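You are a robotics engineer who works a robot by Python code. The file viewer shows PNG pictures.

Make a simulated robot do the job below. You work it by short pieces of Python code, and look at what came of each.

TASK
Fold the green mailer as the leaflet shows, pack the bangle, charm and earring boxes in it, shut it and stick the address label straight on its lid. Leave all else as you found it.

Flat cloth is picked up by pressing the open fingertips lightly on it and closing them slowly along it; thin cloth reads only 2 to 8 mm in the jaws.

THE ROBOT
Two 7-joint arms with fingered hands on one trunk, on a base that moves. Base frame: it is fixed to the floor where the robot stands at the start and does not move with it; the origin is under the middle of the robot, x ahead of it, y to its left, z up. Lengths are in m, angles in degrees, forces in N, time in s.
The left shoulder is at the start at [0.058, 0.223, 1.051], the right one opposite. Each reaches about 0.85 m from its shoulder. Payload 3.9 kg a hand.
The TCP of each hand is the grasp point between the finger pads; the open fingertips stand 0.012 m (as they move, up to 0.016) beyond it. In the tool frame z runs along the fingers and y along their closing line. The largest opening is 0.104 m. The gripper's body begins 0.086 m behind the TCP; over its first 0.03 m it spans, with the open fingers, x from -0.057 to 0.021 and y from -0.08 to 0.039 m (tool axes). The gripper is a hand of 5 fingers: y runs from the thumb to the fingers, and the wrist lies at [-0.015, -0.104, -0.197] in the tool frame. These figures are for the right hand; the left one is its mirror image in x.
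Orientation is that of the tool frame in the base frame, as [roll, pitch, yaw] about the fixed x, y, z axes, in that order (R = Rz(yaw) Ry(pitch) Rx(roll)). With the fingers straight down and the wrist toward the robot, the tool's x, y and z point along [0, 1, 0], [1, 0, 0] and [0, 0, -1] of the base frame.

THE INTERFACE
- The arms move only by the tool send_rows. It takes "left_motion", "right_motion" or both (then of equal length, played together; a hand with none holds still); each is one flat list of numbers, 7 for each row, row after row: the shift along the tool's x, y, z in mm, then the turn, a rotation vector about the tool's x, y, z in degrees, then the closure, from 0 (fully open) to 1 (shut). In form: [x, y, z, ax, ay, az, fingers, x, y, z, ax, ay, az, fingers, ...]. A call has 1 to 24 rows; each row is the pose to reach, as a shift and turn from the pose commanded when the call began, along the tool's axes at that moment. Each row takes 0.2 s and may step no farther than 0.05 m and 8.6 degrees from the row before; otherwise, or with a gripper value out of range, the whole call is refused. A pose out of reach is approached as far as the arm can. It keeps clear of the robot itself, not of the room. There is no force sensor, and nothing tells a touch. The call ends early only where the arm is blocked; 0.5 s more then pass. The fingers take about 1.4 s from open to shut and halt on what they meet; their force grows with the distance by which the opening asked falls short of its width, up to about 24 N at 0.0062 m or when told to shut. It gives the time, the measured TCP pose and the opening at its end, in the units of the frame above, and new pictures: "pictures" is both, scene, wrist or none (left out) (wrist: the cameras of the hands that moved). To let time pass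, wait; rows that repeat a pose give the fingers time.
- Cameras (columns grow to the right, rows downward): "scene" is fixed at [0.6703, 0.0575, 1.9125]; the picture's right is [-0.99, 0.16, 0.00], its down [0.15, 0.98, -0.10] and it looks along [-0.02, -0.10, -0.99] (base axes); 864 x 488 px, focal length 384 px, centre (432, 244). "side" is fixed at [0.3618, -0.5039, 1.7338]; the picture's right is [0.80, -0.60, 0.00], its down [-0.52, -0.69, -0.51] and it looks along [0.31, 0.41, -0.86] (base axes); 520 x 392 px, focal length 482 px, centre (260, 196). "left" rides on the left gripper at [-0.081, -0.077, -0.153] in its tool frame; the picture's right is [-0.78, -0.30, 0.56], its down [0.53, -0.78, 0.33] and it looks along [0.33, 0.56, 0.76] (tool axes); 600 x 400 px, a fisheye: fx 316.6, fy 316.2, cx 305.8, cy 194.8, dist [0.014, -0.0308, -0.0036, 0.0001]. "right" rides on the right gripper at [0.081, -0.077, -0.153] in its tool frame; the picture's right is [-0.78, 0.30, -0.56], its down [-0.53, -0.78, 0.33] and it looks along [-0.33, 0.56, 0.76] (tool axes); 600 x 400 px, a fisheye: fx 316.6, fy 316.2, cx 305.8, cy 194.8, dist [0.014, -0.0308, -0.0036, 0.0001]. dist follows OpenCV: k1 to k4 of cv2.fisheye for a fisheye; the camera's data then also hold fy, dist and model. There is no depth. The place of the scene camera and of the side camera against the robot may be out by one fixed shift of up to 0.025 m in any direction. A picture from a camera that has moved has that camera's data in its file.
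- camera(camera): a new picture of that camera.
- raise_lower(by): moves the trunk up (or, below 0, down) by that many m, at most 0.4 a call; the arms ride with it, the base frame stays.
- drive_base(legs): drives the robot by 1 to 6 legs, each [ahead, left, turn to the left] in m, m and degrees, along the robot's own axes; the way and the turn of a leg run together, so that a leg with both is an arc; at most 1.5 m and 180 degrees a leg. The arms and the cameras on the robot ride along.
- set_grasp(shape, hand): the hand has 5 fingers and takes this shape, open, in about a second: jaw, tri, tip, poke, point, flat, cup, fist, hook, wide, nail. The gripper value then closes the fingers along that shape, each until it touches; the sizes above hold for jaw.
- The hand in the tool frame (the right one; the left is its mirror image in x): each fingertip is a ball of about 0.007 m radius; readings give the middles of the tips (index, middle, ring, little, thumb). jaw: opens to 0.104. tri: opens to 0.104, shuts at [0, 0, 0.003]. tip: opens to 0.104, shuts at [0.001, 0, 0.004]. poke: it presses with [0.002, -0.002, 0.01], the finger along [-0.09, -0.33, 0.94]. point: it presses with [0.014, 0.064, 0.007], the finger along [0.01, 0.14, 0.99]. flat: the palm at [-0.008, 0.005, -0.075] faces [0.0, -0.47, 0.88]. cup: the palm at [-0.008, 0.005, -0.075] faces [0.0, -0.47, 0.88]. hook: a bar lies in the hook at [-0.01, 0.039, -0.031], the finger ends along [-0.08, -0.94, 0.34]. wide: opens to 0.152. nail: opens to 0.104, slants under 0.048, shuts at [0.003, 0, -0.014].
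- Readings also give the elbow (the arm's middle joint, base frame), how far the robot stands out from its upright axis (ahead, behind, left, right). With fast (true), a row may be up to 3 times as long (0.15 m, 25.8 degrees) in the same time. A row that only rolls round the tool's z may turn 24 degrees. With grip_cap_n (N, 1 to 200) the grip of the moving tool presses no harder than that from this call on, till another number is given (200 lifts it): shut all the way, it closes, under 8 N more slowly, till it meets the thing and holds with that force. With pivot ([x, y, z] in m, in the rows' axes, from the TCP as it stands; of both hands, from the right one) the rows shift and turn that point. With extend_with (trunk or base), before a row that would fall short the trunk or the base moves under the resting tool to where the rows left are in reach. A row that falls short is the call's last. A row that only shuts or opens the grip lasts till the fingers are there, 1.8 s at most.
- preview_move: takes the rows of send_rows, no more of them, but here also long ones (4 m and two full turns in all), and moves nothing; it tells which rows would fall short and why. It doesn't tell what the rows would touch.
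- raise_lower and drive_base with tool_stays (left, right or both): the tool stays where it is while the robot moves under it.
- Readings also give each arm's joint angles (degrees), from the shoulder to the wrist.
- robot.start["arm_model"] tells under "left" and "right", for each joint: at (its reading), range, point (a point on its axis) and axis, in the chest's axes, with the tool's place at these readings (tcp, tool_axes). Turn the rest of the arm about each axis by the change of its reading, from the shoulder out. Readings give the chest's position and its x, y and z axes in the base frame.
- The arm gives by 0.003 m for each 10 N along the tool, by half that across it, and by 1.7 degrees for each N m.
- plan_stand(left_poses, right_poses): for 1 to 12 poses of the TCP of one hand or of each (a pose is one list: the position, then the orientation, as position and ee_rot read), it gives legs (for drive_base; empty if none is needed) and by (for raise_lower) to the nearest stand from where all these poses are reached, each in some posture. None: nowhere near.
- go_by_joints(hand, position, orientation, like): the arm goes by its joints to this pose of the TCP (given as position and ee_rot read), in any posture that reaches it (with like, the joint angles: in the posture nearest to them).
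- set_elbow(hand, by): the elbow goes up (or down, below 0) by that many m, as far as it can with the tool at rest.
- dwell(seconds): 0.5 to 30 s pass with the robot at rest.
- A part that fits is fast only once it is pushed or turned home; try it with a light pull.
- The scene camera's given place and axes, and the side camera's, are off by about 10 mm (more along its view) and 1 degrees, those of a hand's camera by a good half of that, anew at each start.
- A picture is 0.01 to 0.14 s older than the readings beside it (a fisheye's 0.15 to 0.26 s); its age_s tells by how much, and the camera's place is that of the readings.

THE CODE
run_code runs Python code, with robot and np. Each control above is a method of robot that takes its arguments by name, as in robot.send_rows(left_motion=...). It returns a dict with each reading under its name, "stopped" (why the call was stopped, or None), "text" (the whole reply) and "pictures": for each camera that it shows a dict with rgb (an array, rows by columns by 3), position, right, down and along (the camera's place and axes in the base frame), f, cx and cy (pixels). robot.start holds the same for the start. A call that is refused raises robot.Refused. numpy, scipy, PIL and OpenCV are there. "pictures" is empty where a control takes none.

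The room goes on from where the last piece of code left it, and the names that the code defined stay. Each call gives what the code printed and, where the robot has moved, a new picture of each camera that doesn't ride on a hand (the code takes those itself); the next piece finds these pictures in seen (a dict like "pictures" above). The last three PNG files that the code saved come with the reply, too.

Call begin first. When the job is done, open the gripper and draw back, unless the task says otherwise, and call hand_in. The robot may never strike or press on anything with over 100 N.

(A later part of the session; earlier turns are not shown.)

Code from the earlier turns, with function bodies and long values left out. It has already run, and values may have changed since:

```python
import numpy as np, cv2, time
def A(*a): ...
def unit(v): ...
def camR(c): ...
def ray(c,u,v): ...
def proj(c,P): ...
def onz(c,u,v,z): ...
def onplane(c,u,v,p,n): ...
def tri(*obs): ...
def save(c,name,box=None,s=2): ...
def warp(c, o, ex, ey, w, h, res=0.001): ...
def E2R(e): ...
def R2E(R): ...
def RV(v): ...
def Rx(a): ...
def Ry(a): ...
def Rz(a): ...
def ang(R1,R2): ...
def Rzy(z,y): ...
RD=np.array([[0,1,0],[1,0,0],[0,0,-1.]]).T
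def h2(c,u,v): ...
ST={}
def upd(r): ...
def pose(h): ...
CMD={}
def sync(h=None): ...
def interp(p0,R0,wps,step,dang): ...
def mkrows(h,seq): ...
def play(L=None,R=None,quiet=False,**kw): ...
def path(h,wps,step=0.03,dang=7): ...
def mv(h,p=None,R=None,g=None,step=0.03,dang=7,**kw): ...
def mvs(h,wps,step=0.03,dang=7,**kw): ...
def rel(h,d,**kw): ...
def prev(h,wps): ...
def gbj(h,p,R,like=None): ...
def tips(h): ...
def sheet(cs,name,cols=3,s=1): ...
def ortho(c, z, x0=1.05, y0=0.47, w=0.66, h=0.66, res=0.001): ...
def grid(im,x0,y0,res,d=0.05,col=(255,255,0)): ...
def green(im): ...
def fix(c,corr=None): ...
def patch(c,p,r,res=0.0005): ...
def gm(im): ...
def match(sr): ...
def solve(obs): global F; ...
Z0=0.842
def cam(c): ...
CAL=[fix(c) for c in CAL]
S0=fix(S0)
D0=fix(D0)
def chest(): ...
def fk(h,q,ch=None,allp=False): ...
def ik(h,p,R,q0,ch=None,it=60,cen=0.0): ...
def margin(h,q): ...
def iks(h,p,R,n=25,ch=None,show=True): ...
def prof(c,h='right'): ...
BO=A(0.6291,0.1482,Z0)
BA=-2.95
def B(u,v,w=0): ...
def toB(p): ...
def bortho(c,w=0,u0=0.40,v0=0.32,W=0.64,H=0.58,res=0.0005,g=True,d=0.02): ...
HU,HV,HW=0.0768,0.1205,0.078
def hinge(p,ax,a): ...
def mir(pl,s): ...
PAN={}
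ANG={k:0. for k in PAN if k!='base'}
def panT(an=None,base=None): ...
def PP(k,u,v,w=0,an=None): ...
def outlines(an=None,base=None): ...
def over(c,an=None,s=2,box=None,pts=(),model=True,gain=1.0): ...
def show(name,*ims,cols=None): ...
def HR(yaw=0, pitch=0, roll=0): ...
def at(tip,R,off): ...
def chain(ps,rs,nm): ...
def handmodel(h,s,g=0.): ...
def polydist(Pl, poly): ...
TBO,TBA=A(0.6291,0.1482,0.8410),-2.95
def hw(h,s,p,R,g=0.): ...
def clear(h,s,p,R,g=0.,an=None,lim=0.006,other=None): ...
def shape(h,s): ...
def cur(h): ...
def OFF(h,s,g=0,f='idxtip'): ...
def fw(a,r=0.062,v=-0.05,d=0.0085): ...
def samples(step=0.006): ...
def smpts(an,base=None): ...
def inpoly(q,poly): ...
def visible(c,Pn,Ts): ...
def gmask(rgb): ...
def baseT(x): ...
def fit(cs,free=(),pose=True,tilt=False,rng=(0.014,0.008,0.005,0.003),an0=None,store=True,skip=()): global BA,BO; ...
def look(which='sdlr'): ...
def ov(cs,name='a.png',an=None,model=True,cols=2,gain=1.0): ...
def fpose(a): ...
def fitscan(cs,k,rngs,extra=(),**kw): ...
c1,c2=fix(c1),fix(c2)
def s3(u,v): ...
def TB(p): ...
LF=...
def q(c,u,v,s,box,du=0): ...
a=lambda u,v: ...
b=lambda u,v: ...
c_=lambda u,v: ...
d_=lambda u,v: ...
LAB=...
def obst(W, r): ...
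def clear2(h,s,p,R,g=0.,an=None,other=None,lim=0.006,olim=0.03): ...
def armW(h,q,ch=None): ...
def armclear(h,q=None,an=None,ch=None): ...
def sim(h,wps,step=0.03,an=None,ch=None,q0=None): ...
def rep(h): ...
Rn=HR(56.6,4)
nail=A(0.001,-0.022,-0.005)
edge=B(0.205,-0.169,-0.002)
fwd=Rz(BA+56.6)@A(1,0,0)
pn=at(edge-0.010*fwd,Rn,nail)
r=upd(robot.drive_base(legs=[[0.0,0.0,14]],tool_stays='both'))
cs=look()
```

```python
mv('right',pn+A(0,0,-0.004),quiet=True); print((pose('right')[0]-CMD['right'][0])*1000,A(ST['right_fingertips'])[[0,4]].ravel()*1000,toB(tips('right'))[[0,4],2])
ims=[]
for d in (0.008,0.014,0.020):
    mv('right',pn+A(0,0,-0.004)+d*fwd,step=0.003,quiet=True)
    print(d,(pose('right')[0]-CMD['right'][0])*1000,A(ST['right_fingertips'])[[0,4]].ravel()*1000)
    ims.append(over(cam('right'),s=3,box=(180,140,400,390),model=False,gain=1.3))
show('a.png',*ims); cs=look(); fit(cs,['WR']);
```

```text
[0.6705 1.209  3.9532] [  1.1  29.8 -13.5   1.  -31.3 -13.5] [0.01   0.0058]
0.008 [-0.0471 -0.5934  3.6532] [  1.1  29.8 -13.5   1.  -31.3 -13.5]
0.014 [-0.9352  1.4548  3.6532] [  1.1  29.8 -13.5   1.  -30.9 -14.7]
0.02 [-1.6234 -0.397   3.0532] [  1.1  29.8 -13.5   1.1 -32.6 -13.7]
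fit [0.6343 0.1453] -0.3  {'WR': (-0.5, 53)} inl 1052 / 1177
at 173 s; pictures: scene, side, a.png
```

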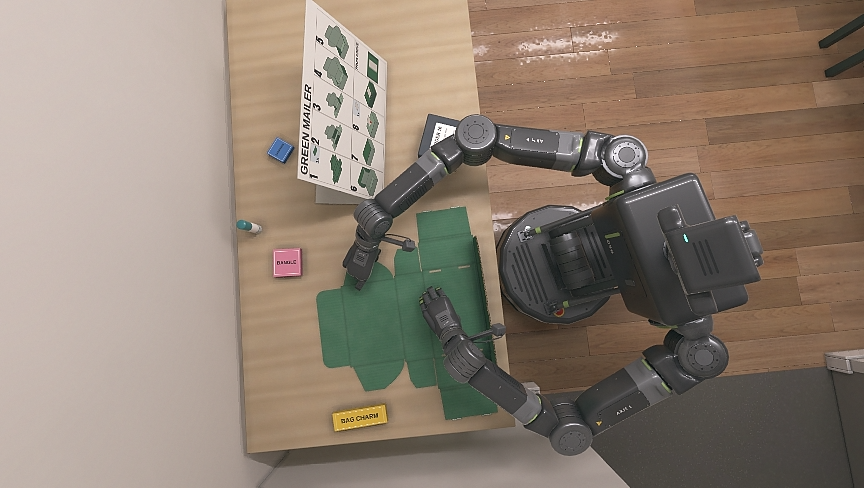

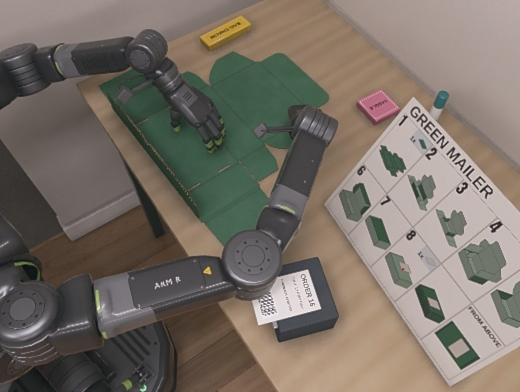

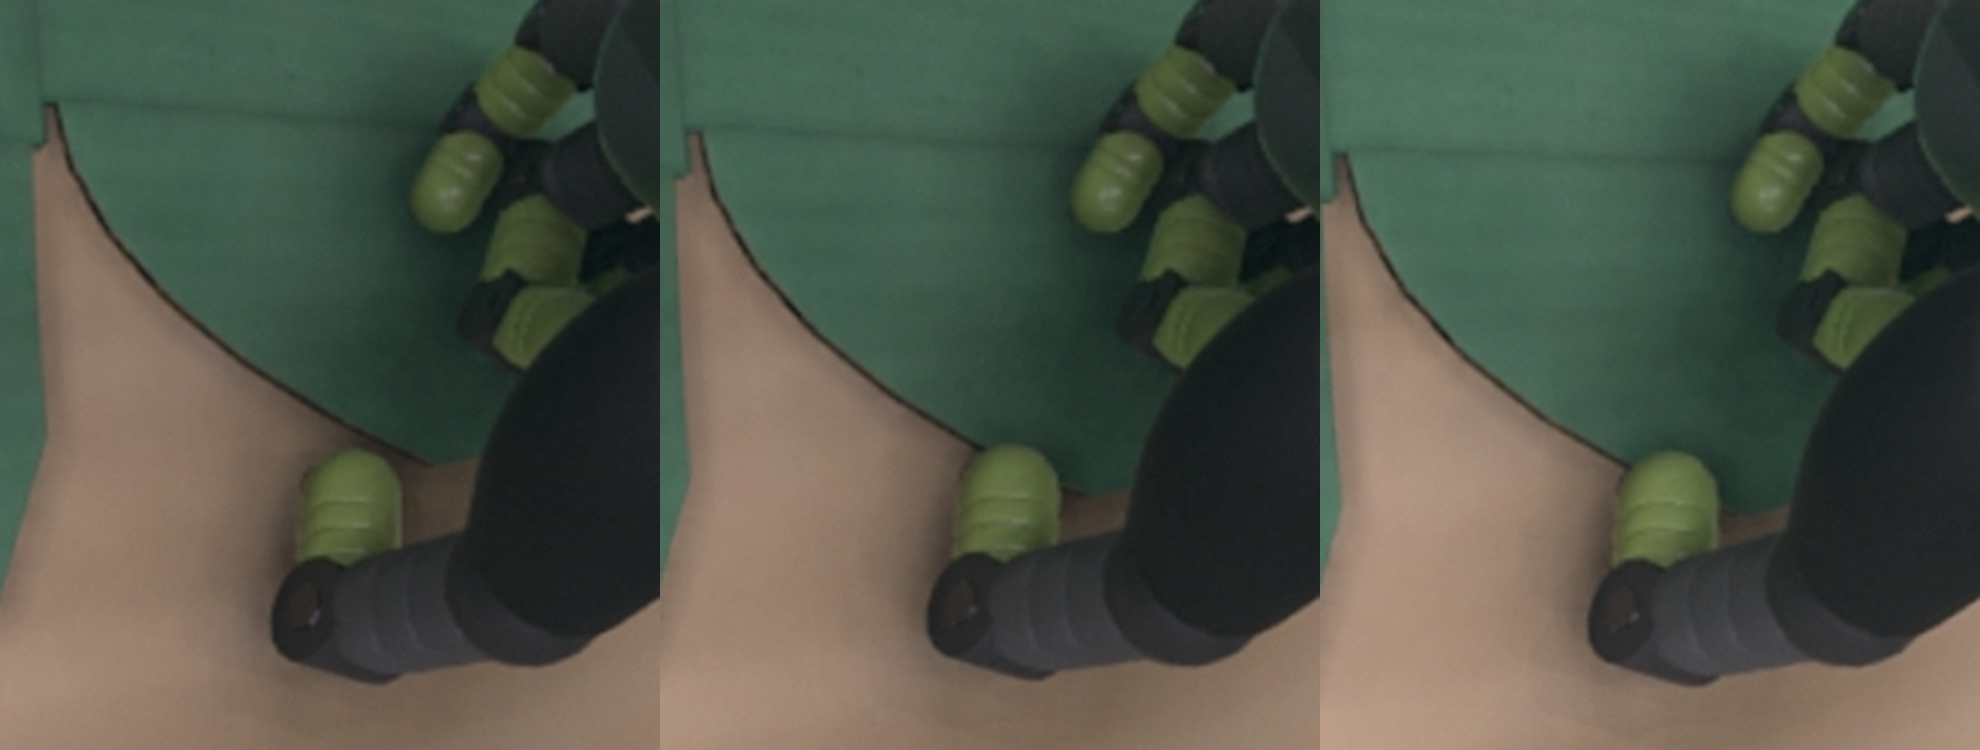

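```python
rel('right',A(0,0,0.016)+0.002*fwd,step=0.003)
print(A(ST['right_fingertips'])[[0,4]].ravel()*1000)
cs=look(); fit(cs,['WR','K','lid'],store=False)
show('a.png',over(cs[3],s=3,box=(130,120,400,390),model=False,gain=1.3),over(cs[2],s=4,box=(80,40,280,240),model=False,gain=1.3))
```

```text
right B [ 0.2238 -0.1406  0.0078] err [0.2 2.3 1.3] 0.2 w 0.0466 q [ 94.  33. -81.  56. 100. -55. -28.] {}
[  1.1  29.8 -13.5   1.4 -30.9 -15.3]
fit [0.6335 0.1442] 0.71  {'WR': (-0.6, 53), 'K': (0.3, 21), 'lid': (0.4, 25)} inl 1023 / 1156
at 175 s; pictures: scene, side, a.png
```

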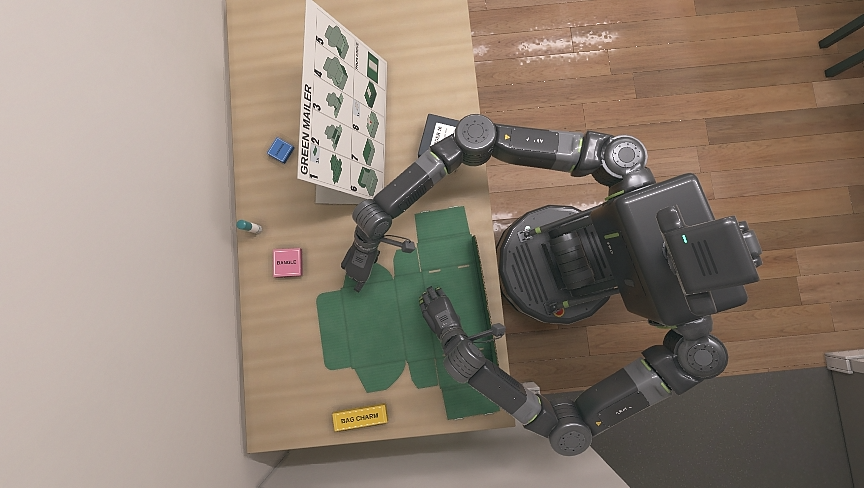

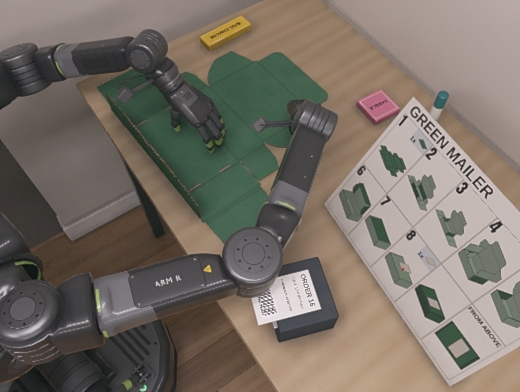

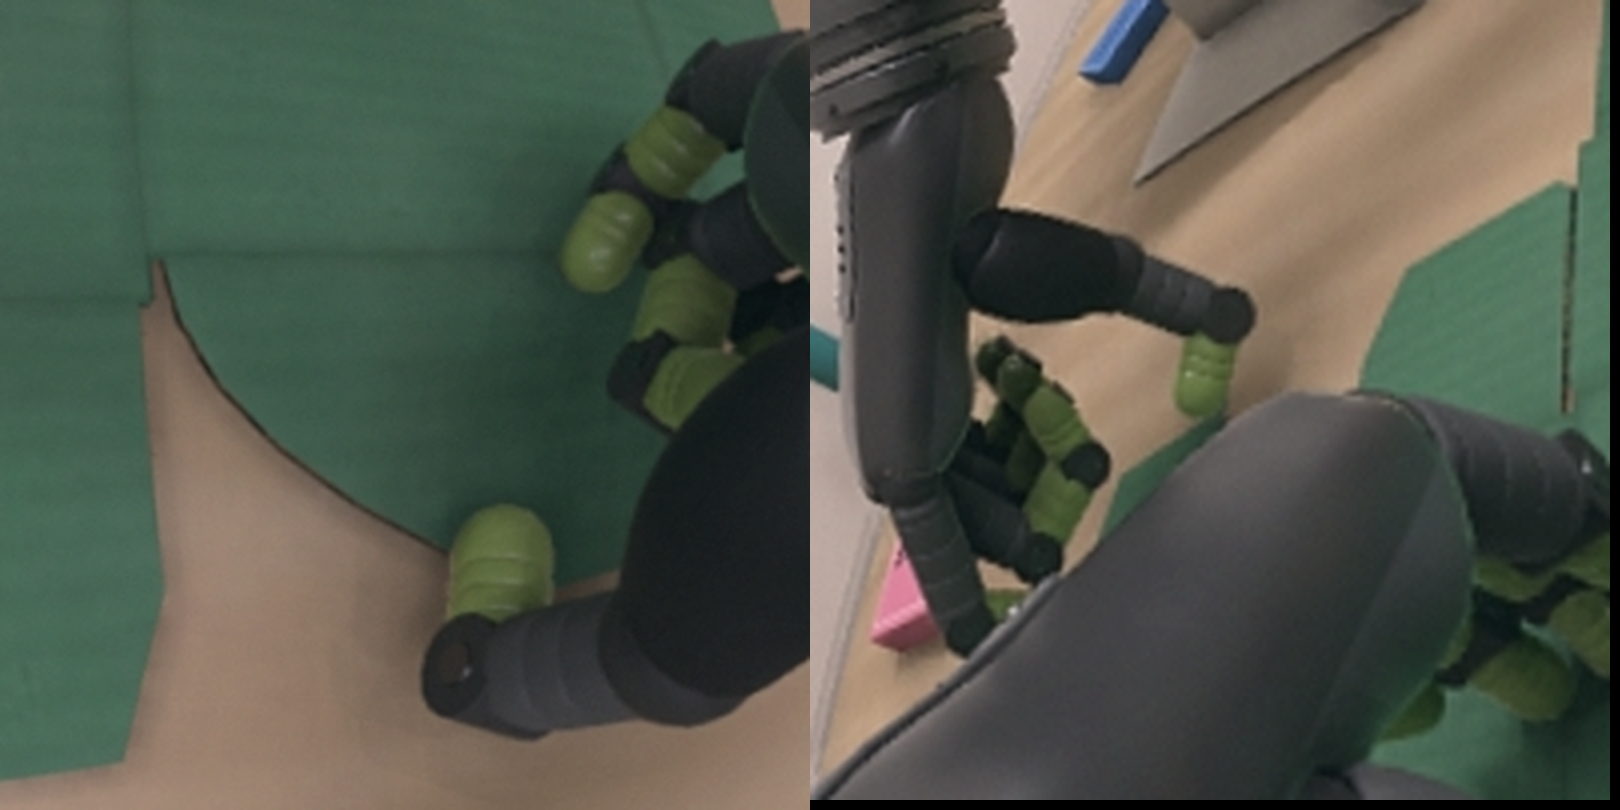

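```python
fit(cs,[])
mvs('right',[(CMD['right'][0]+A(-0.01,-0.01,0.10),None),(B(-0.03,-0.22,0.2),HR(30,0))],quiet=True)
mv('left',CMD['left'][0]+A(0,0,0.10),quiet=True)
r=upd(robot.drive_base(legs=[[-0.12,0.035,-13.5]],tool_stays='both')); print(r['stopped'],ST['robot x, y, heading']); sync()
def T_(u,v,w=0): return TBO+Rz(TBA)@A(u,v,w+0.001)
shape('right','point')
mv('right',T_(-0.16,-0.30,0.2),Rz(20)@Ry(-10)@RD)
mv('left',B(0.02,0.0,0.11),HR(-5,-0.5))
print(clear2('left','jaw',B(0.02,0,0.009),HR(-5,-0.5),0.15))
def dragpath(h,targets,n=12):
    # targets: list of (origin, yaw) for the box; the hand rides with the box
    p,R=CMD[h]; pl=toB(p); Rl=Rz(-BA)@R; o0,a0=BO.copy(),BA; w=[]; poses=[]
    for o1,a1 in targets:
        k=max(1,int(abs(a1-a0)/4),int(np.linalg.norm(o1-o0)/0.008))
        for t in np.arange(1,k+1)/k:
            o=o0+(o1-o0)*t; a=a0+(a1-a0)*t; w.append((o+Rz(a)@pl,Rz(a)@Rl)); poses.append((o,a))
        o0,a0=o1,a1
    return w,poses
GOODS={'charm':[(0.215,0.225),(0.215,0.277),(0.365,0.283),(0.365,0.232)]}
def sweep(poses):
    o={}
    for org,a in poses:
        T=np.eye(4); T[:3,:3]=Rz(a); T[:3,3]=org
        W=smpts(None,T)[0]
        for k,d in obst(W,0).items(): o[k]=min(o.get(k,9),d.min())
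        for k,pl in GOODS.items(): o[k]=min(o.get(k,9),polydist((W-TBO)@Rz(TBA)*A(1,1,0),pl).min())
    return {k:round(v*1000) for k,v in o.items()}
tg=[(T_(-0.035,0.0),-10),(T_(-0.05,0.03),-35),(T_(-0.05,0.04),-93)]
w,poses=dragpath('left',tg); print(sweep(poses))
sim('left',[(p-A(0,0,0.1),R) for p,R in w],an={'F':0});
```

```text
fit [0.6337 0.1444] 0.73  {} inl 995 / 1140
None [0.012, 0.0898, -2.6]
right B [-0.1842 -0.2863  0.1984] err [-0.7 -1.1 -1.6] 0.1 w 0.0959 q [120.  68. -79. 125.  86. -72.  39.] {}
left B [ 0.0194 -0.001   0.1101] err [-0.6 -1.   0.1] 0.3 w 0.0874 q [ 98.  23. -70.  81.  56. -87.  52.] {}
{'base:idx': 4, 'base:idxtip': -2, 'base:mid': 4, 'base:midtip': -2, 'base:ringtip': 2, 'base:thtip': 0, 'K:idxtip': 1, 'K:mid': 5, 'K:midtip': -1, 'K:ringtip': 3, 'TABLE:idx': 6, 'TABLE:idxtip': -1, 'TABLE:mid': 5, 'TABLE:midtip': -1, 'TABLE:ringtip': 3, 'TABLE:thtip': 1}
{'LEAF': 35, 'LEAFB': 165, 'DISP': 37, 'WALL': 119, 'charm': 35}
sim left err 0.0002 margin 30 {'WALL': 33} q [ 85.  30. -66.  72. 104. -82. -57.] elbow [0.3689 0.4457 0.9923]
at 189 s; pictures: scene, side
```

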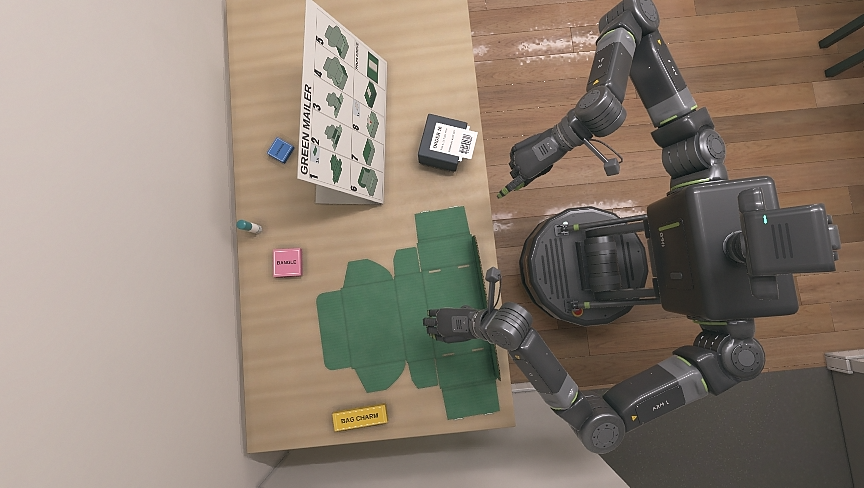

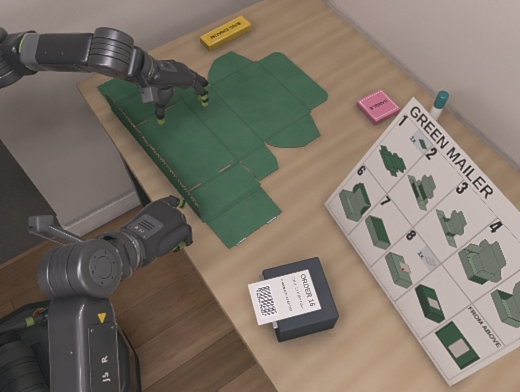

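```python
mv('left',B(0.015,0.0,0.02),HR(-5,0),quiet=True)
mv('left',B(0.015,0.0,0.008),step=0.004)
w,poses=dragpath('left',[(T_(-0.035,0.0),-10),(T_(-0.04,0.012),-20)])
mvs('left',w)
BO,BA=poses[-1]; print(BO,BA)
cs=look('sdl'); fit(cs,['F'],rng=(0.025,0.014,0.008,0.004)); ov(cs[:2])
```

```text
left B [ 0.0146 -0.0012  0.0112] err [-0.4 -1.3  3.2] 0.6 w 0.0873 q [ 88.  26. -74.  86.  48. -79.  57.] {}
left B [-0.0275  0.0113  0.0124] err [ 2.2 -1.8  4.4] 0.8 w 0.0893 q [ 86.  35. -72.  97.  57. -71.  39.] {}
[0.5898 0.1622 0.842 ] -20.0
fit [0.5858 0.1546] -15.18  {'F': (88.1, 6)} inl 183 / 316
at 193 s; pictures: scene, side, a.png
```

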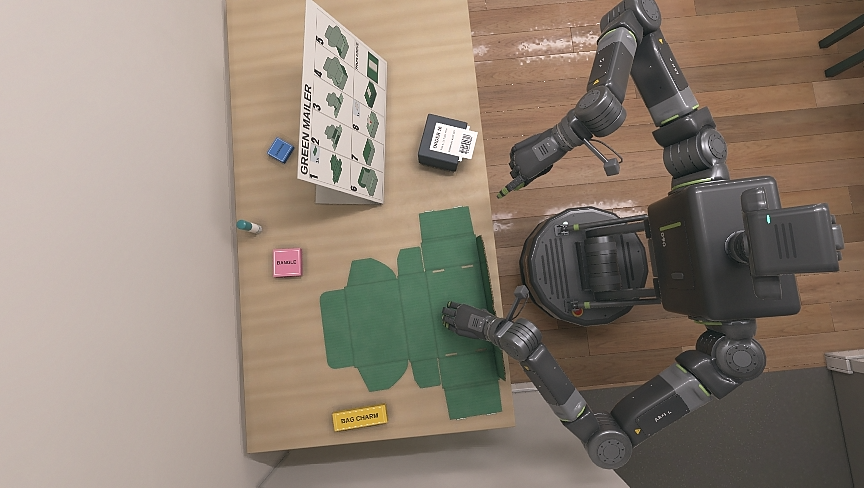

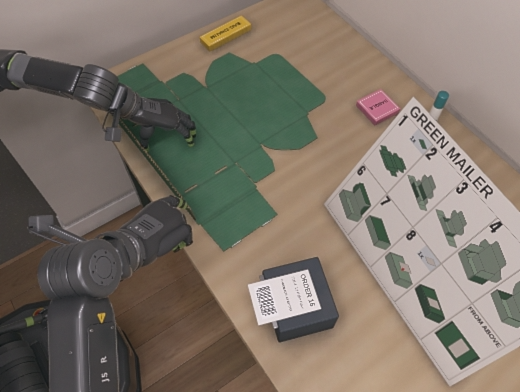

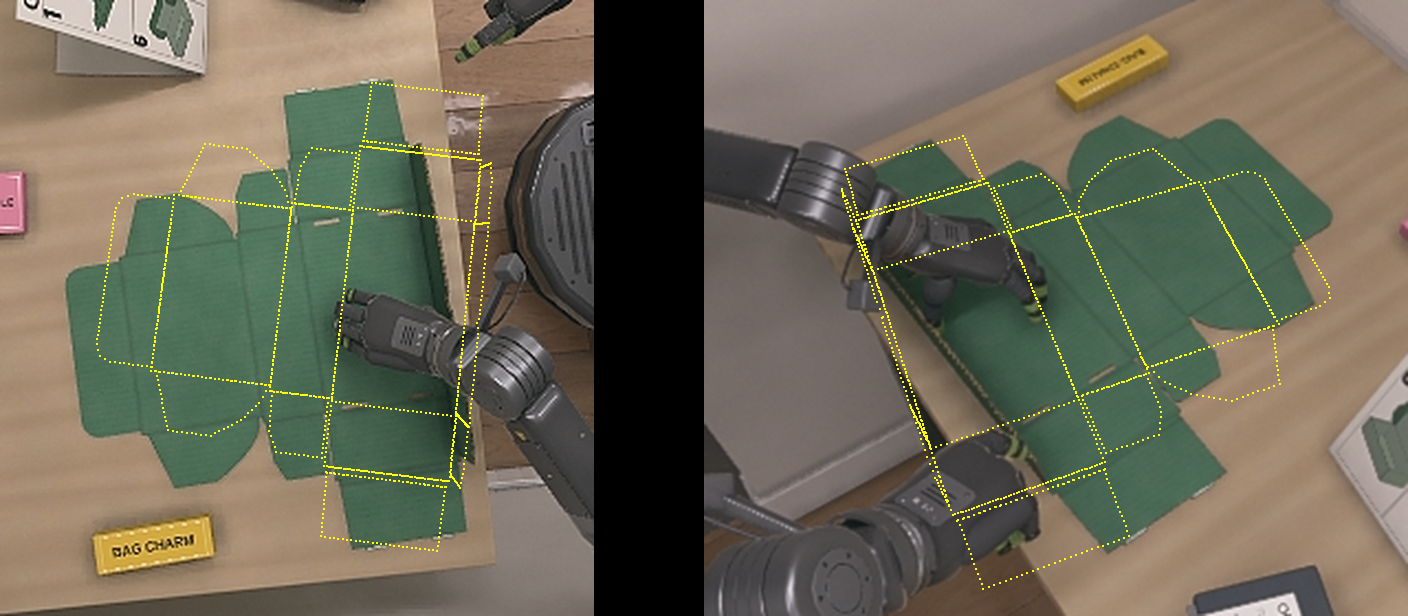

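```python
def scanpose(cs,free=(),o=None,angs=(0,),d=0.012):
    global BO,BA
    import io,contextlib
    o0,a0=(BO.copy(),BA) if o is None else o; best=None
    for da in angs:
        for dx,dy in[(0,0),(d,0),(-d,0),(0,d),(0,-d)]:
            BO=o0+A(dx,dy,0); BA=a0+da; b=io.StringIO()
            with contextlib.redirect_stdout(b): x,an=fit(cs[:2],[],store=False,rng=(0.02,0.01,0.005))
            n=int(b.getvalue().split('inl')[1].split('/')[0])
            if best is None or n>best[0]: best=(n,x)
    BO=A(best[1][0],best[1][1],Z0); BA=float(best[1][2]); return fit(cs,free,rng=(0.008,0.005,0.003))
ANG['F']=90
rel('left',A(0,0,0.11),quiet=True)
cs=look('sdl'); scanpose(cs,['F'],o=(A(0.627,0.144,Z0),0),d=0.01)
mv('left',B(-HU-0.001,-0.01,0.12),HR(0,0),g=0.5,quiet=True)
mv('left',B(-HU-0.001,-0.01,0.052),quiet=True)
mv('left',g=1.0); print(ST['left_fingertips'])
w,poses=dragpath('left',[(T_(-0.035,0.0),-10),(T_(-0.04,0.012),-20)])
mvs('left',w)
print(poses[-1]); cs=look('sdl'); scanpose(cs,['F'],o=poses[-1],angs=(0,5,10)); ov(cs[:2])
```

```text
fit [0.6232 0.1455] 0.32  {'F': (85.1, 123)} inl 1064 / 1244
left B [-0.0778 -0.0115  0.0509] err [ 0.  -1.5 -1.1] 0.1 w 0.0 q [ 93.  29. -76. 109.  51. -95.  76.] {}
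[[-0.0057, 0.0023, 0.0034], [0.0105, 0.0037, 0.0039], [0.0272, 0.0015, 0.0], [0.0431, 0.0018, -0.0116], [-0.0003, -0.0114, 0.0021]]
left B [-0.1085  0.0321  0.052 ] err [ 1.3 -2.5  0. ] 0.5 w 0.0 q [ 91.  44. -73. 119.  59. -82.  56.] {'WALL': 8}
(array([0.5898, 0.1622, 0.842 ]), np.float64(-20.0))
fit [0.5897 0.1795] -6.81  {'F': (88.5, 105)} inl 1152 / 1348
at 201 s; pictures: scene, side, a.png
```

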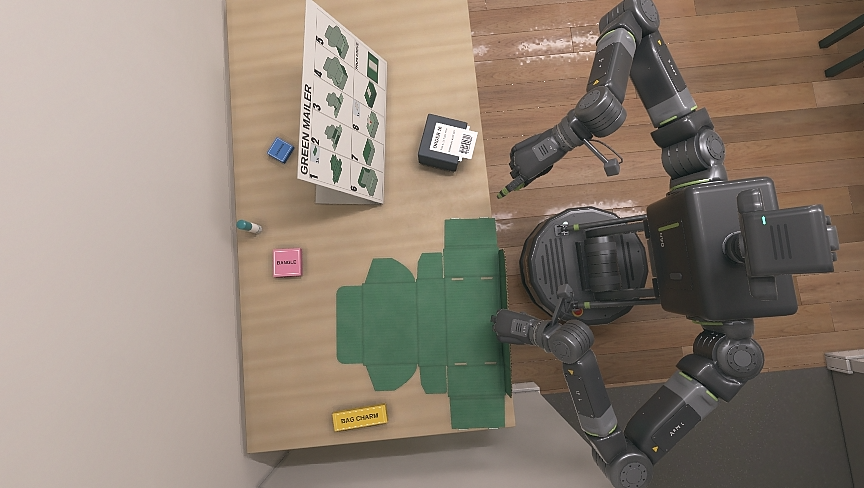

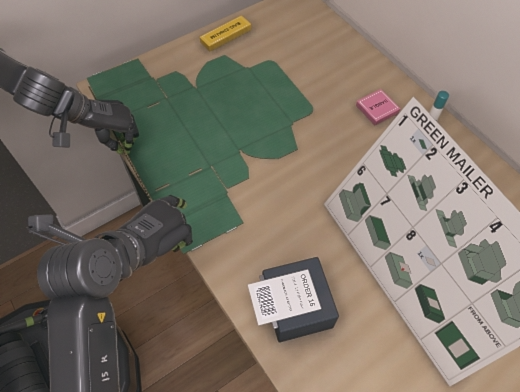

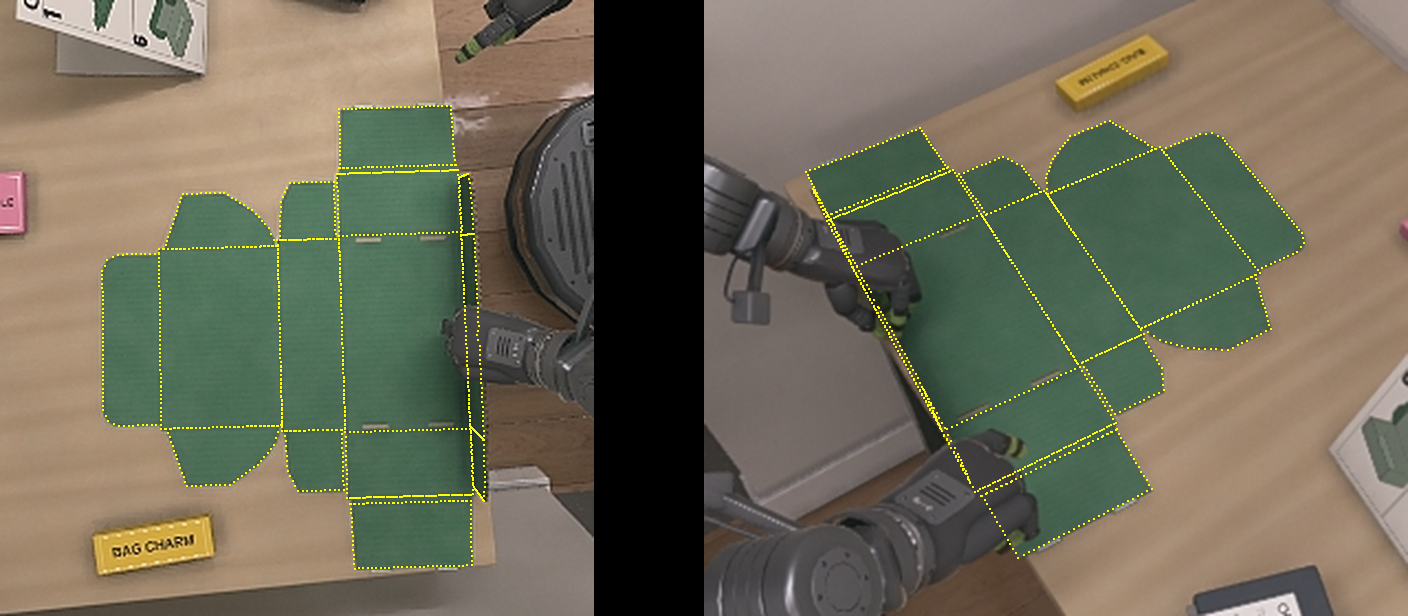

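```python
upd(robot.set_elbow(hand='left',by=-0.09)); rep('left'); print(ST['left_elbow'])
r=upd(robot.drive_base(legs=[[-0.03,-0.04,0]],tool_stays='both')); print(r['stopped'],ST['robot x, y, heading']); sync(); rep('left')
mv('left',R=HR(-6,0),quiet=True)
cs=look('sdl'); fit(cs,['F'])
off=OFF('right','point')
Rr_=HR(110,-5); tp=B(-HU+0.0085,-0.105,0.045); pr=at(tp,Rr_,off)
print(clear2('right','point',pr,Rr_,other=cur('left')))
wr=[(pr+Rz(BA)@A(0.02,-0.02,0.09),Rr_),(pr+Rz(BA)@A(0.02,0,0),Rr_),(pr,Rr_)]
sim('right',wr)
tg=[(T_(-0.05,0.025),-30),(T_(-0.05,0.04),-60),(T_(-0.05,0.04),-93)]
w,poses=dragpath('left',tg); print(sweep(poses)); sim('left',w,an={'F':0})
c0=CMD['right']; q0=sim('right',wr); CMD['right']=(pr,Rr_); w2,_=dragpath('right',tg); sim('right',w2,q0=q0,an={'F':0}); CMD['right']=c0
```

```text
left B [-0.0743 -0.0115  0.051 ] err [ 1.4 -2.6 -1. ] 0.1 w 0.0 q [ 71.  35. -48. 119.  50. -98.  45.] {}
[0.3336, 0.4757, 0.9334]
None [-0.0242, 0.0495, -2.8]
left B [-0.0745 -0.0091  0.0512] err [0. 0. 0.] 0.0 w 0.0 q [ 71.  39. -45. 114.  52. -93.  37.] {}
fit [0.5885 0.1788] -8.37  {'F': (91.4, 95)} inl 1122 / 1282
{'F:idx': 1, 'F:idxtip': 0, 'FER:idx': 2, 'FER:thtip': 6}
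sim right err 0.0002 margin 25 {} q [100.  15. -82.  65. 114. -79. -56.] elbow [ 0.3431 -0.2586  1.0591]
{'LEAF': 36, 'LEAFB': 169, 'DISP': 39, 'WALL': 108, 'charm': 33}
sim left err 0.0 margin 12 {'WALL': 34} q [  82.   34.  -42.   60.   94. -103.  -69.] elbow [0.3267 0.4272 0.9821]
sim right err 0.0002 margin 25 {} q [100.  15. -82.  65. 114. -79. -56.] elbow [ 0.3431 -0.2586  1.0591]
sim right err 0.0 margin 12 {} q [116. -11. -97.  86.  75. -74.  82.] elbow [ 0.3343 -0.1075  1.14  ]
at 205 s; pictures: scene, side
```

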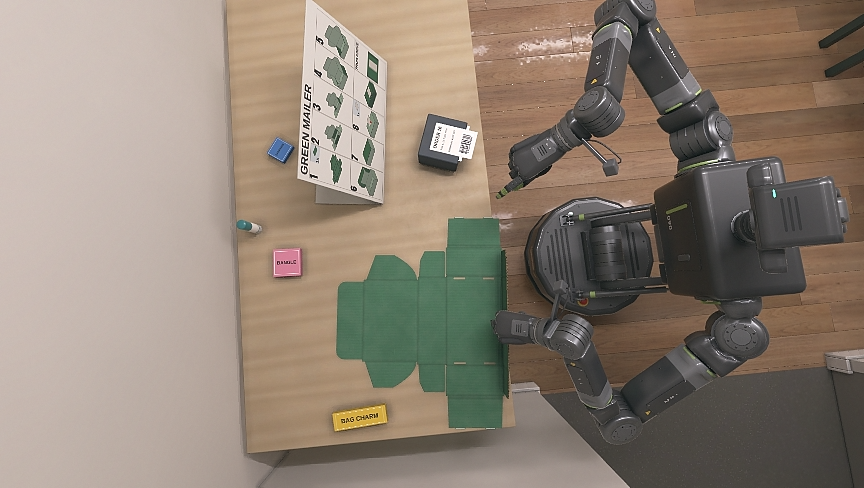

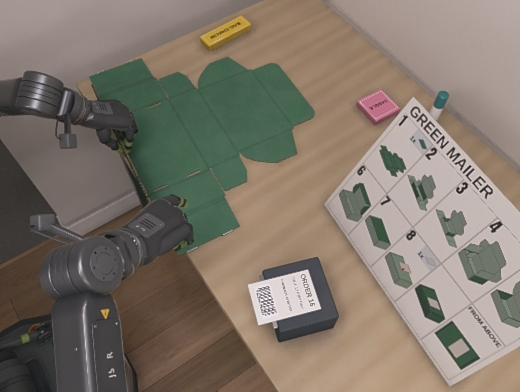

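```python
mvs('right',wr)
def drag2(tg,hands=('left','right')):
    a={}
    for h in hands:
        w,poses=dragpath(h,tg); a[h[0].upper()]=[(p,R,None) for p,R in w]
    play(**a); return poses[-1]
o=drag2([(T_(-0.05,0.025),-35)])
print(o); cs=look('sdl'); scanpose(cs,['F'],o=o,angs=(0,4)); ov(cs[:2])
```

```text
right B [-0.0356 -0.1617  0.0525] err [-2.6 -2.3  1.3] 0.3 w 0.0959 q [100.  16. -81.  66. 113. -80. -55.] {}
left B [-0.0765  0.0189  0.051 ] err [ 1.  -0.8 -0.2] 0.2 w 0.0 q [ 69.  45. -40. 109.  68. -85.  12.] {'WALL': 37}
right B [-0.1112 -0.1332  0.0505] err [-2.9 -1.4 -0.7] 0.2 w 0.0959 q [105.  24. -88.  97.  98. -62.  -5.] {}
(array([0.5805, 0.1757, 0.842 ]), np.float64(-35.0))
fit [0.5809 0.1759] -36.17  {'F': (90.1, 85)} inl 1013 / 1155
at 211 s; pictures: scene, side, a.png
```

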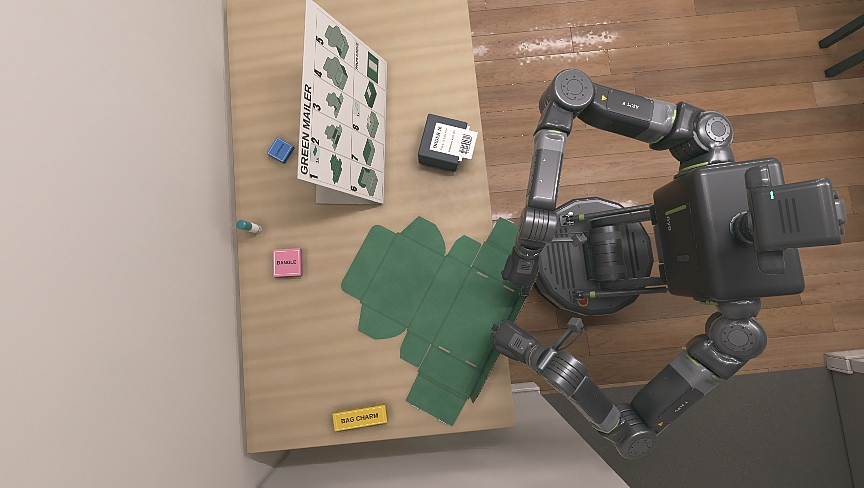

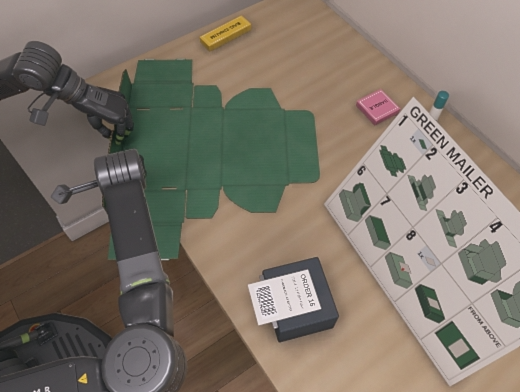

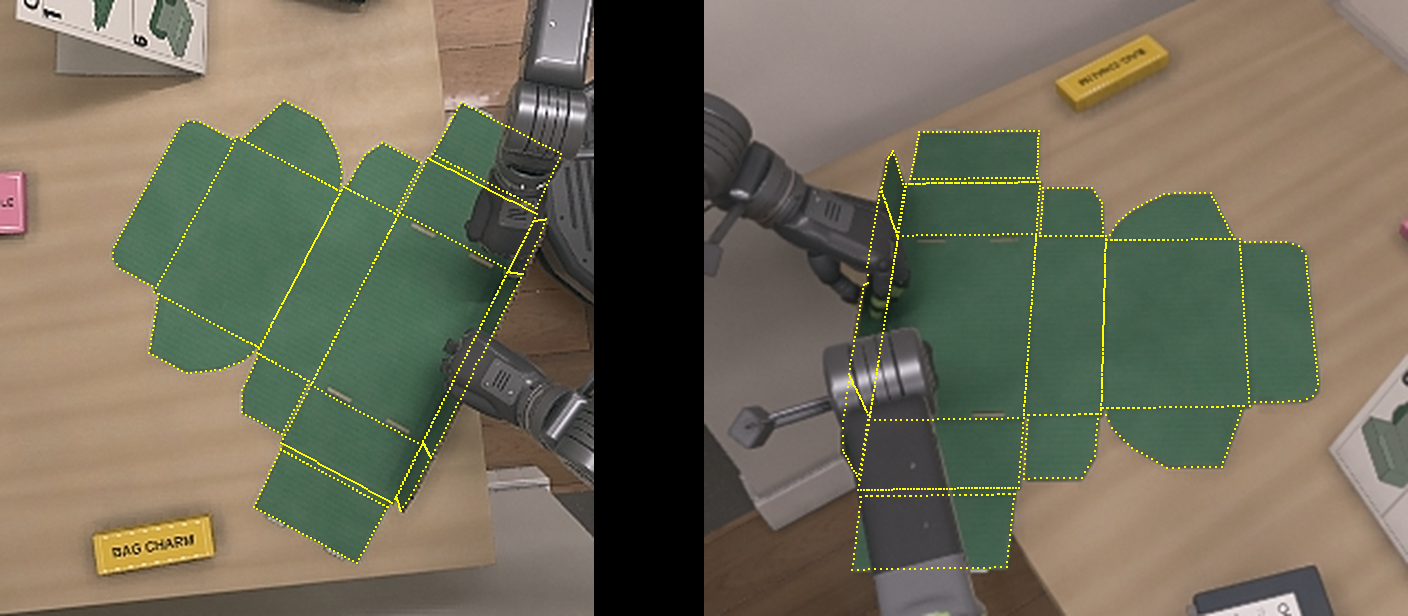

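```python
o=drag2([(T_(-0.05,0.04),-60),(T_(-0.05,0.04),-93)])
print(o); cs=look('sdl'); scanpose(cs,['F'],o=o); ov(cs[:2])
```

```text
left B [-0.0567  0.0661  0.0516] err [ 1.1 -1.8  0.4] 0.6 w 0.0 q [  82.   33.  -41.   62.   93. -104.  -67.] {}
right B [-0.1599 -0.0516  0.0528] err [-1.7 -0.8  1.6] 0.2 w 0.0003 q [113.  -9. -93.  88.  71. -78.  80.] {}
(array([0.5812, 0.1907, 0.842 ]), np.float64(-93.0))
fit [0.5857 0.1881] -91.2  {'F': (89.2, 68)} inl 836 / 1022
at 215 s; pictures: scene, side, a.png
```

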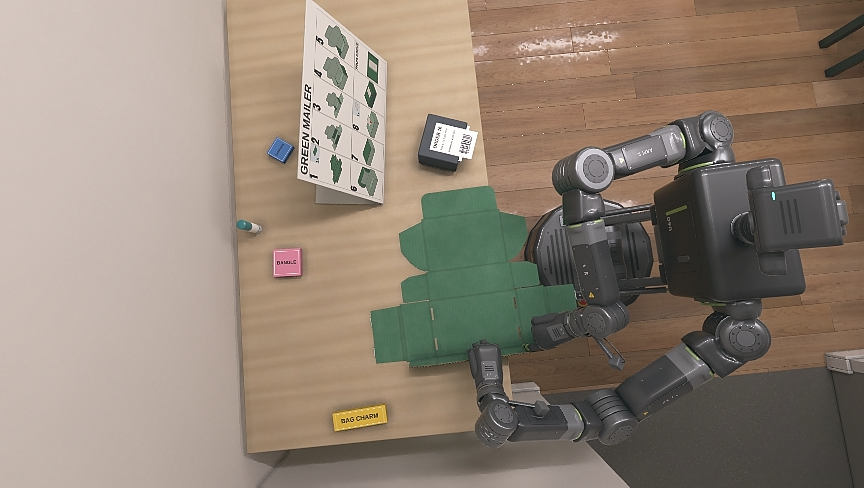

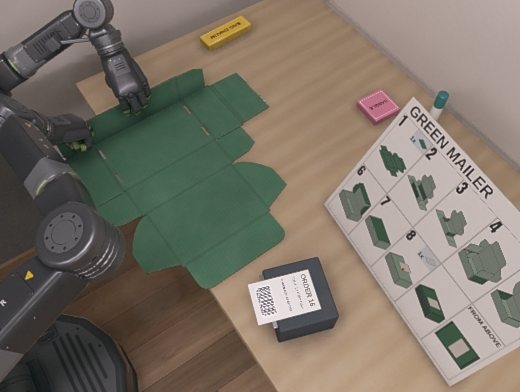

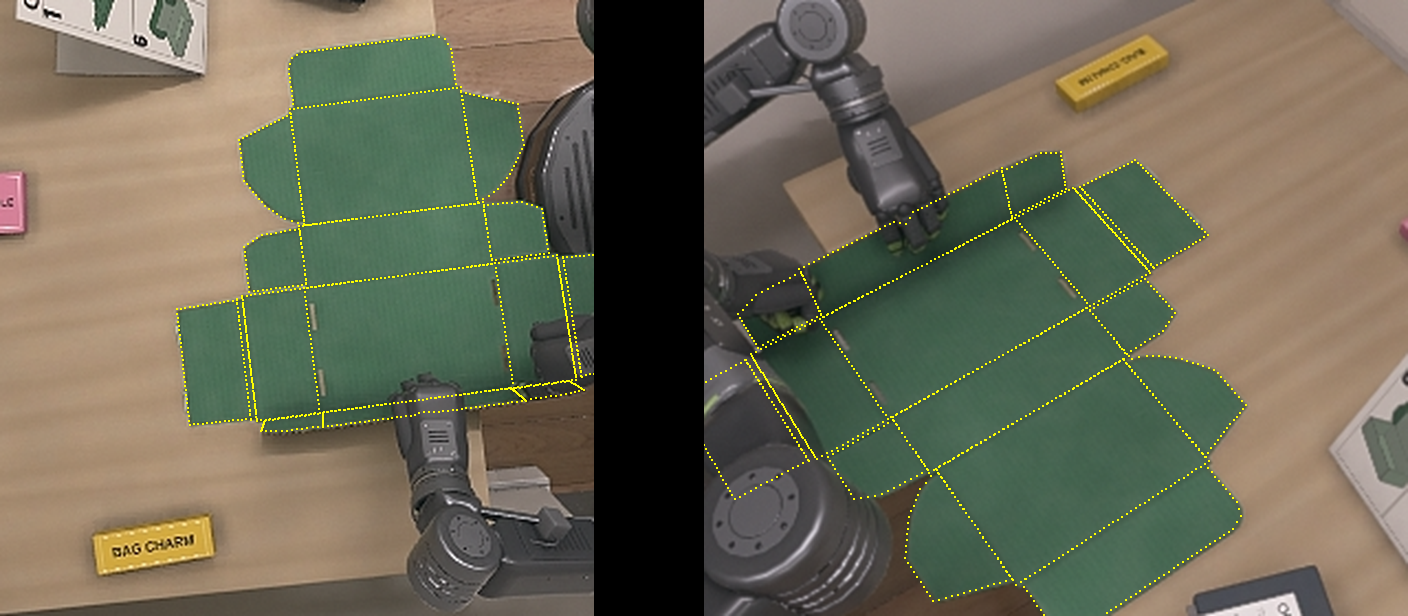

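```python
rel('right',Rz(BA)@A(0.03,-0.01,0.0),quiet=True); rel('right',A(0,0,0.1),quiet=True)
mv('right',T_(-0.26,-0.2,0.14),Rz(25)@Ry(-25)@RD)
mv('left',g=0.6,quiet=True); rel('left',A(0,0,0.06),quiet=True)
mv('left',B(-0.005,-0.04,0.11),HR(5,0),g=0.15,quiet=True)
cs=look('sdl'); fit(cs,['F'])
print(clear2('left','jaw',B(-0.005,-0.04,0.012),HR(5,0),0.15,lim=0.003))
mv('left',B(-0.005,-0.04,0.02),HR(5,0),quiet=True); mv('left',B(-0.005,-0.04,0.005),step=0.005)
def kpose(a,r=0.125,v=-0.118,yaw=None,pi=None,lid=0):
    an={'K':a,'lid':lid}
    tp=PP('lid' if r>0.078 else 'K',HU+r,v,-0.0095,an)
    pi=np.interp(a,[0,30,60,90],[55,45,30,20]) if pi is None else pi
    R=HR(90+(np.interp(a,[0,60,90],[20,35,40]) if yaw is None else yaw),pi)
    return at(tp,R,off),R
for a in(-8,0,15,30,45,60,75,90):
    print(a,clear2('right','point',*kpose(a),an={'K':max(a,0)},other=cur('left'),lim=0.003),clear(*cur('left'),an={'K':a,'lid':15},lim=-0.008))
p,R=kpose(-10); pre=[(p+A(-0.09,-0.02,0.12),R),(p+A(-0.09,-0.02,0),R),(p,R)]
sim('right',pre+[kpose(a) for a in range(0,91,10)])
print(prev('right',pre+[kpose(a) for a in range(0,91,10)]).split('\n')[0])
```

```text
STOPPED None
['right hand out of reach, approached as far as the arm can: row 8 (row 8: joint 4 at its end (1 is at the shoulder); short by 0.018 m and 2.0 degrees)', "right joints allow a turn about the tool's z of: [130.0, -250.0]"]
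right wanted [ 0.3592 -0.0382  0.982 ]
right B [ 0.1907 -0.2172  0.1433] err [0. 0. 0.] 0.0 w 0.0959 q [123.  39. -87. 144.  58. -77.  87.] {}
fit [0.5846 0.1873] -91.01  {'F': (89.3, 61)} inl 909 / 1075
{'base:idxtip': 2, 'base:midtip': 1, 'base:thtip': 3, 'TABLE:idxtip': 3, 'TABLE:midtip': 2}
left B [-0.0015 -0.0392  0.0115] err [ 0.8 -3.6  6.5] 0.7 w 0.0881 q [ 72.  35. -43.  81.  90. -89. -47.] {}
-8 {} {}
0 {'WR:idx': -10, 'WR:idxtip': 1, 'WR:mid': -6, 'WR:ring': -4} {}
15 {'WR:idx': -11, 'WR:idxtip': 1, 'WR:mid': -3, 'WR:ring': 2, 'WR:palm': 3} {}
30 {'WR:idx': -6, 'WR:idxtip': 1, 'WR:mid': 0, 'WR:palm': 1} {}
45 {'WR:idx': -1, 'WR:idxtip': 1} {}
60 {'WR:idx': 1, 'WR:idxtip': 1} {}
75 {'WR:idx': 3, 'WR:idxtip': 1} {}
90 {'WR:idxtip': 1} {}
sim right err 0.0767 margin 0 {} q [ 140.   28. -123.  129.   40.  -36.   96.] elbow [ 0.2506 -0.3235  1.2363]
right hand would fall short: row 1, 2, 3, 4, 5, 6, 7, 8 (row 1: joint 4 at its end (1 is at the shoulder); short by 0.122 m and 36.0 degrees; another posture of the arm reaches the last pose; with extend_with the robot looks for a place from which the rows are in reach)
at 225 s; pictures: scene, side
```

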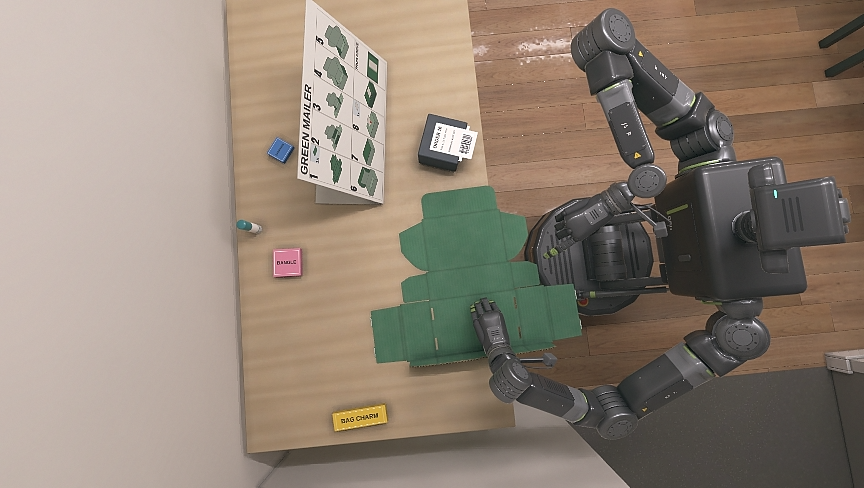

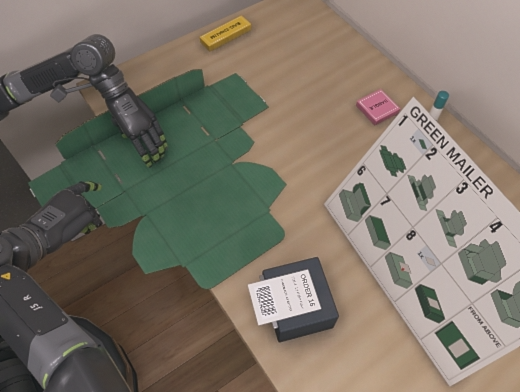

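```python
def basemove(legs,hands='both'):
    r=upd(robot.drive_base(legs=legs,tool_stays=hands) if hands else robot.drive_base(legs=legs)); print('base',r['stopped'],ST['robot x, y, heading']); 
    old=dict(CMD); sync()
    for h in('left','right'):
        if hands in(h,'both') and np.linalg.norm(old[h][0]-CMD[h][0])<0.015: play(**{h[0].upper():[(*old[h],None)]},quiet=True)
mv('left',B(-0.005,-0.04,0.025),quiet=True)
basemove([[-0.085,0,0]])
mv('left',B(-0.005,-0.04,0.005),step=0.005)
def kpose(a,r=0.115,v=-0.112,yaw=None,pi=None,lid=0):
    an={'K':a,'lid':lid}
    tp=PP('lid' if r>0.078 else 'K',HU+r,v,-0.0095,an)
    pi=np.interp(a,[0,30,60,90],[52,42,30,20]) if pi is None else pi
    R=HR(90+(np.interp(a,[0,60,90],[25,40,45]) if yaw is None else yaw),pi)
    return at(tp,R,off),R
p,R=kpose(-14); pre=[(p+A(-0.10,-0.035,0.08),Rz(25)@Ry(-35)@RD),(p+A(-0.09,-0.03,0),R),(p,R)]
sim('right',pre+[kpose(a) for a in range(0,91,10)])
print(prev('right',pre+[kpose(a) for a in range(0,91,10)]).split('\n')[0])
print({k for pp,RR,_ in path('right',pre) for k in clear2('right','point',pp,RR)})
```

```text
base None [-0.1058, 0.0545, -2.4]
left B [-0.0036 -0.0405  0.0124] err [-0.5 -1.4  7.4] 0.6 w 0.0882 q [ 83.  23. -45.  51.  87. -90. -63.] {}
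sim right err 0.0001 margin 3 {} q [ 136.   25. -129.  108.   50.  -17.   77.] elbow [ 0.1877 -0.3066  1.2192]
every row is in reach
{'WR:mid', 'WR:palm', 'WR:ring'}
at 230 s; pictures: scene, side
```

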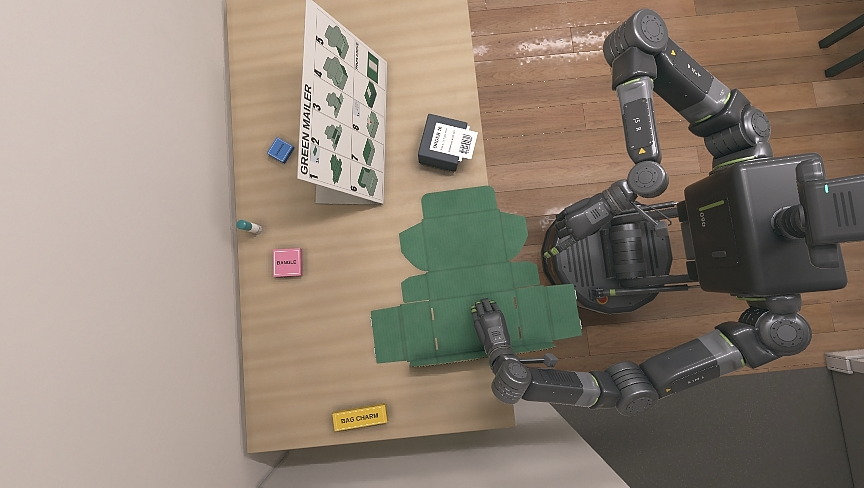

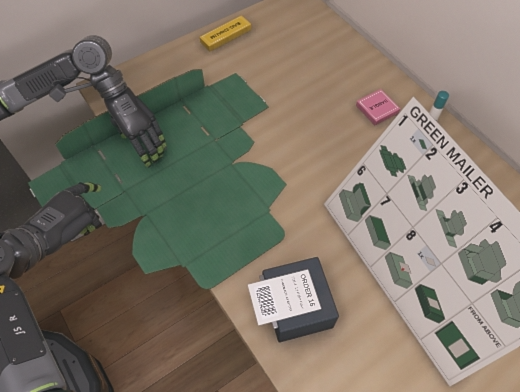

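```python
upd(robot.set_elbow(hand='right',by=-0.12)); rep('right')
p,R=kpose(-18); pre=[(p+A(-0.11,-0.035,0.08),Rz(25)@Ry(-35)@RD),(p+A(-0.09,-0.03,0),R),(p,R)]
ok=mvs('right',pre)
if ok: mvs('right',[kpose(a) for a in range(-12,46,4)])
rep('left')
cs=look(); fit(cs,['K','lid','WR'],an0={'K':38,'lid':4,'WR':5},rng=(0.025,0.014,0.008,0.004)); ov(cs)
```

```text
right B [ 0.1894 -0.2182  0.1438] err [-1.6 -0.3  0.5] 0.3 w 0.0959 q [ 92.  35. -62. 130.  50. -85.  60.] {}
right B [ 0.2103 -0.1438 -0.0912] err [-2.1  2.6  2.6] 0.2 w 0.0959 q [ 41.  40. -68. 109. -51. -35.  96.] {}
right B [ 0.2086 -0.1457  0.0363] err [-0.8 -0.7  0.1] 0.2 w 0.0 q [ 82.  50. -84. 121.  14. -37.  67.] {}
left B [-0.0025 -0.0408  0.012 ] err [-0.8 -2.5  7. ] 0.4 w 0.0866 q [ 83.  23. -45.  51.  86. -90. -62.] {}
fit [0.586 0.187] -90.26  {'K': (41.5, 82), 'lid': (6.7, 14), 'WR': (6.6, 73)} inl 1098 / 1501
at 238 s; pictures: scene, side, a.png
```

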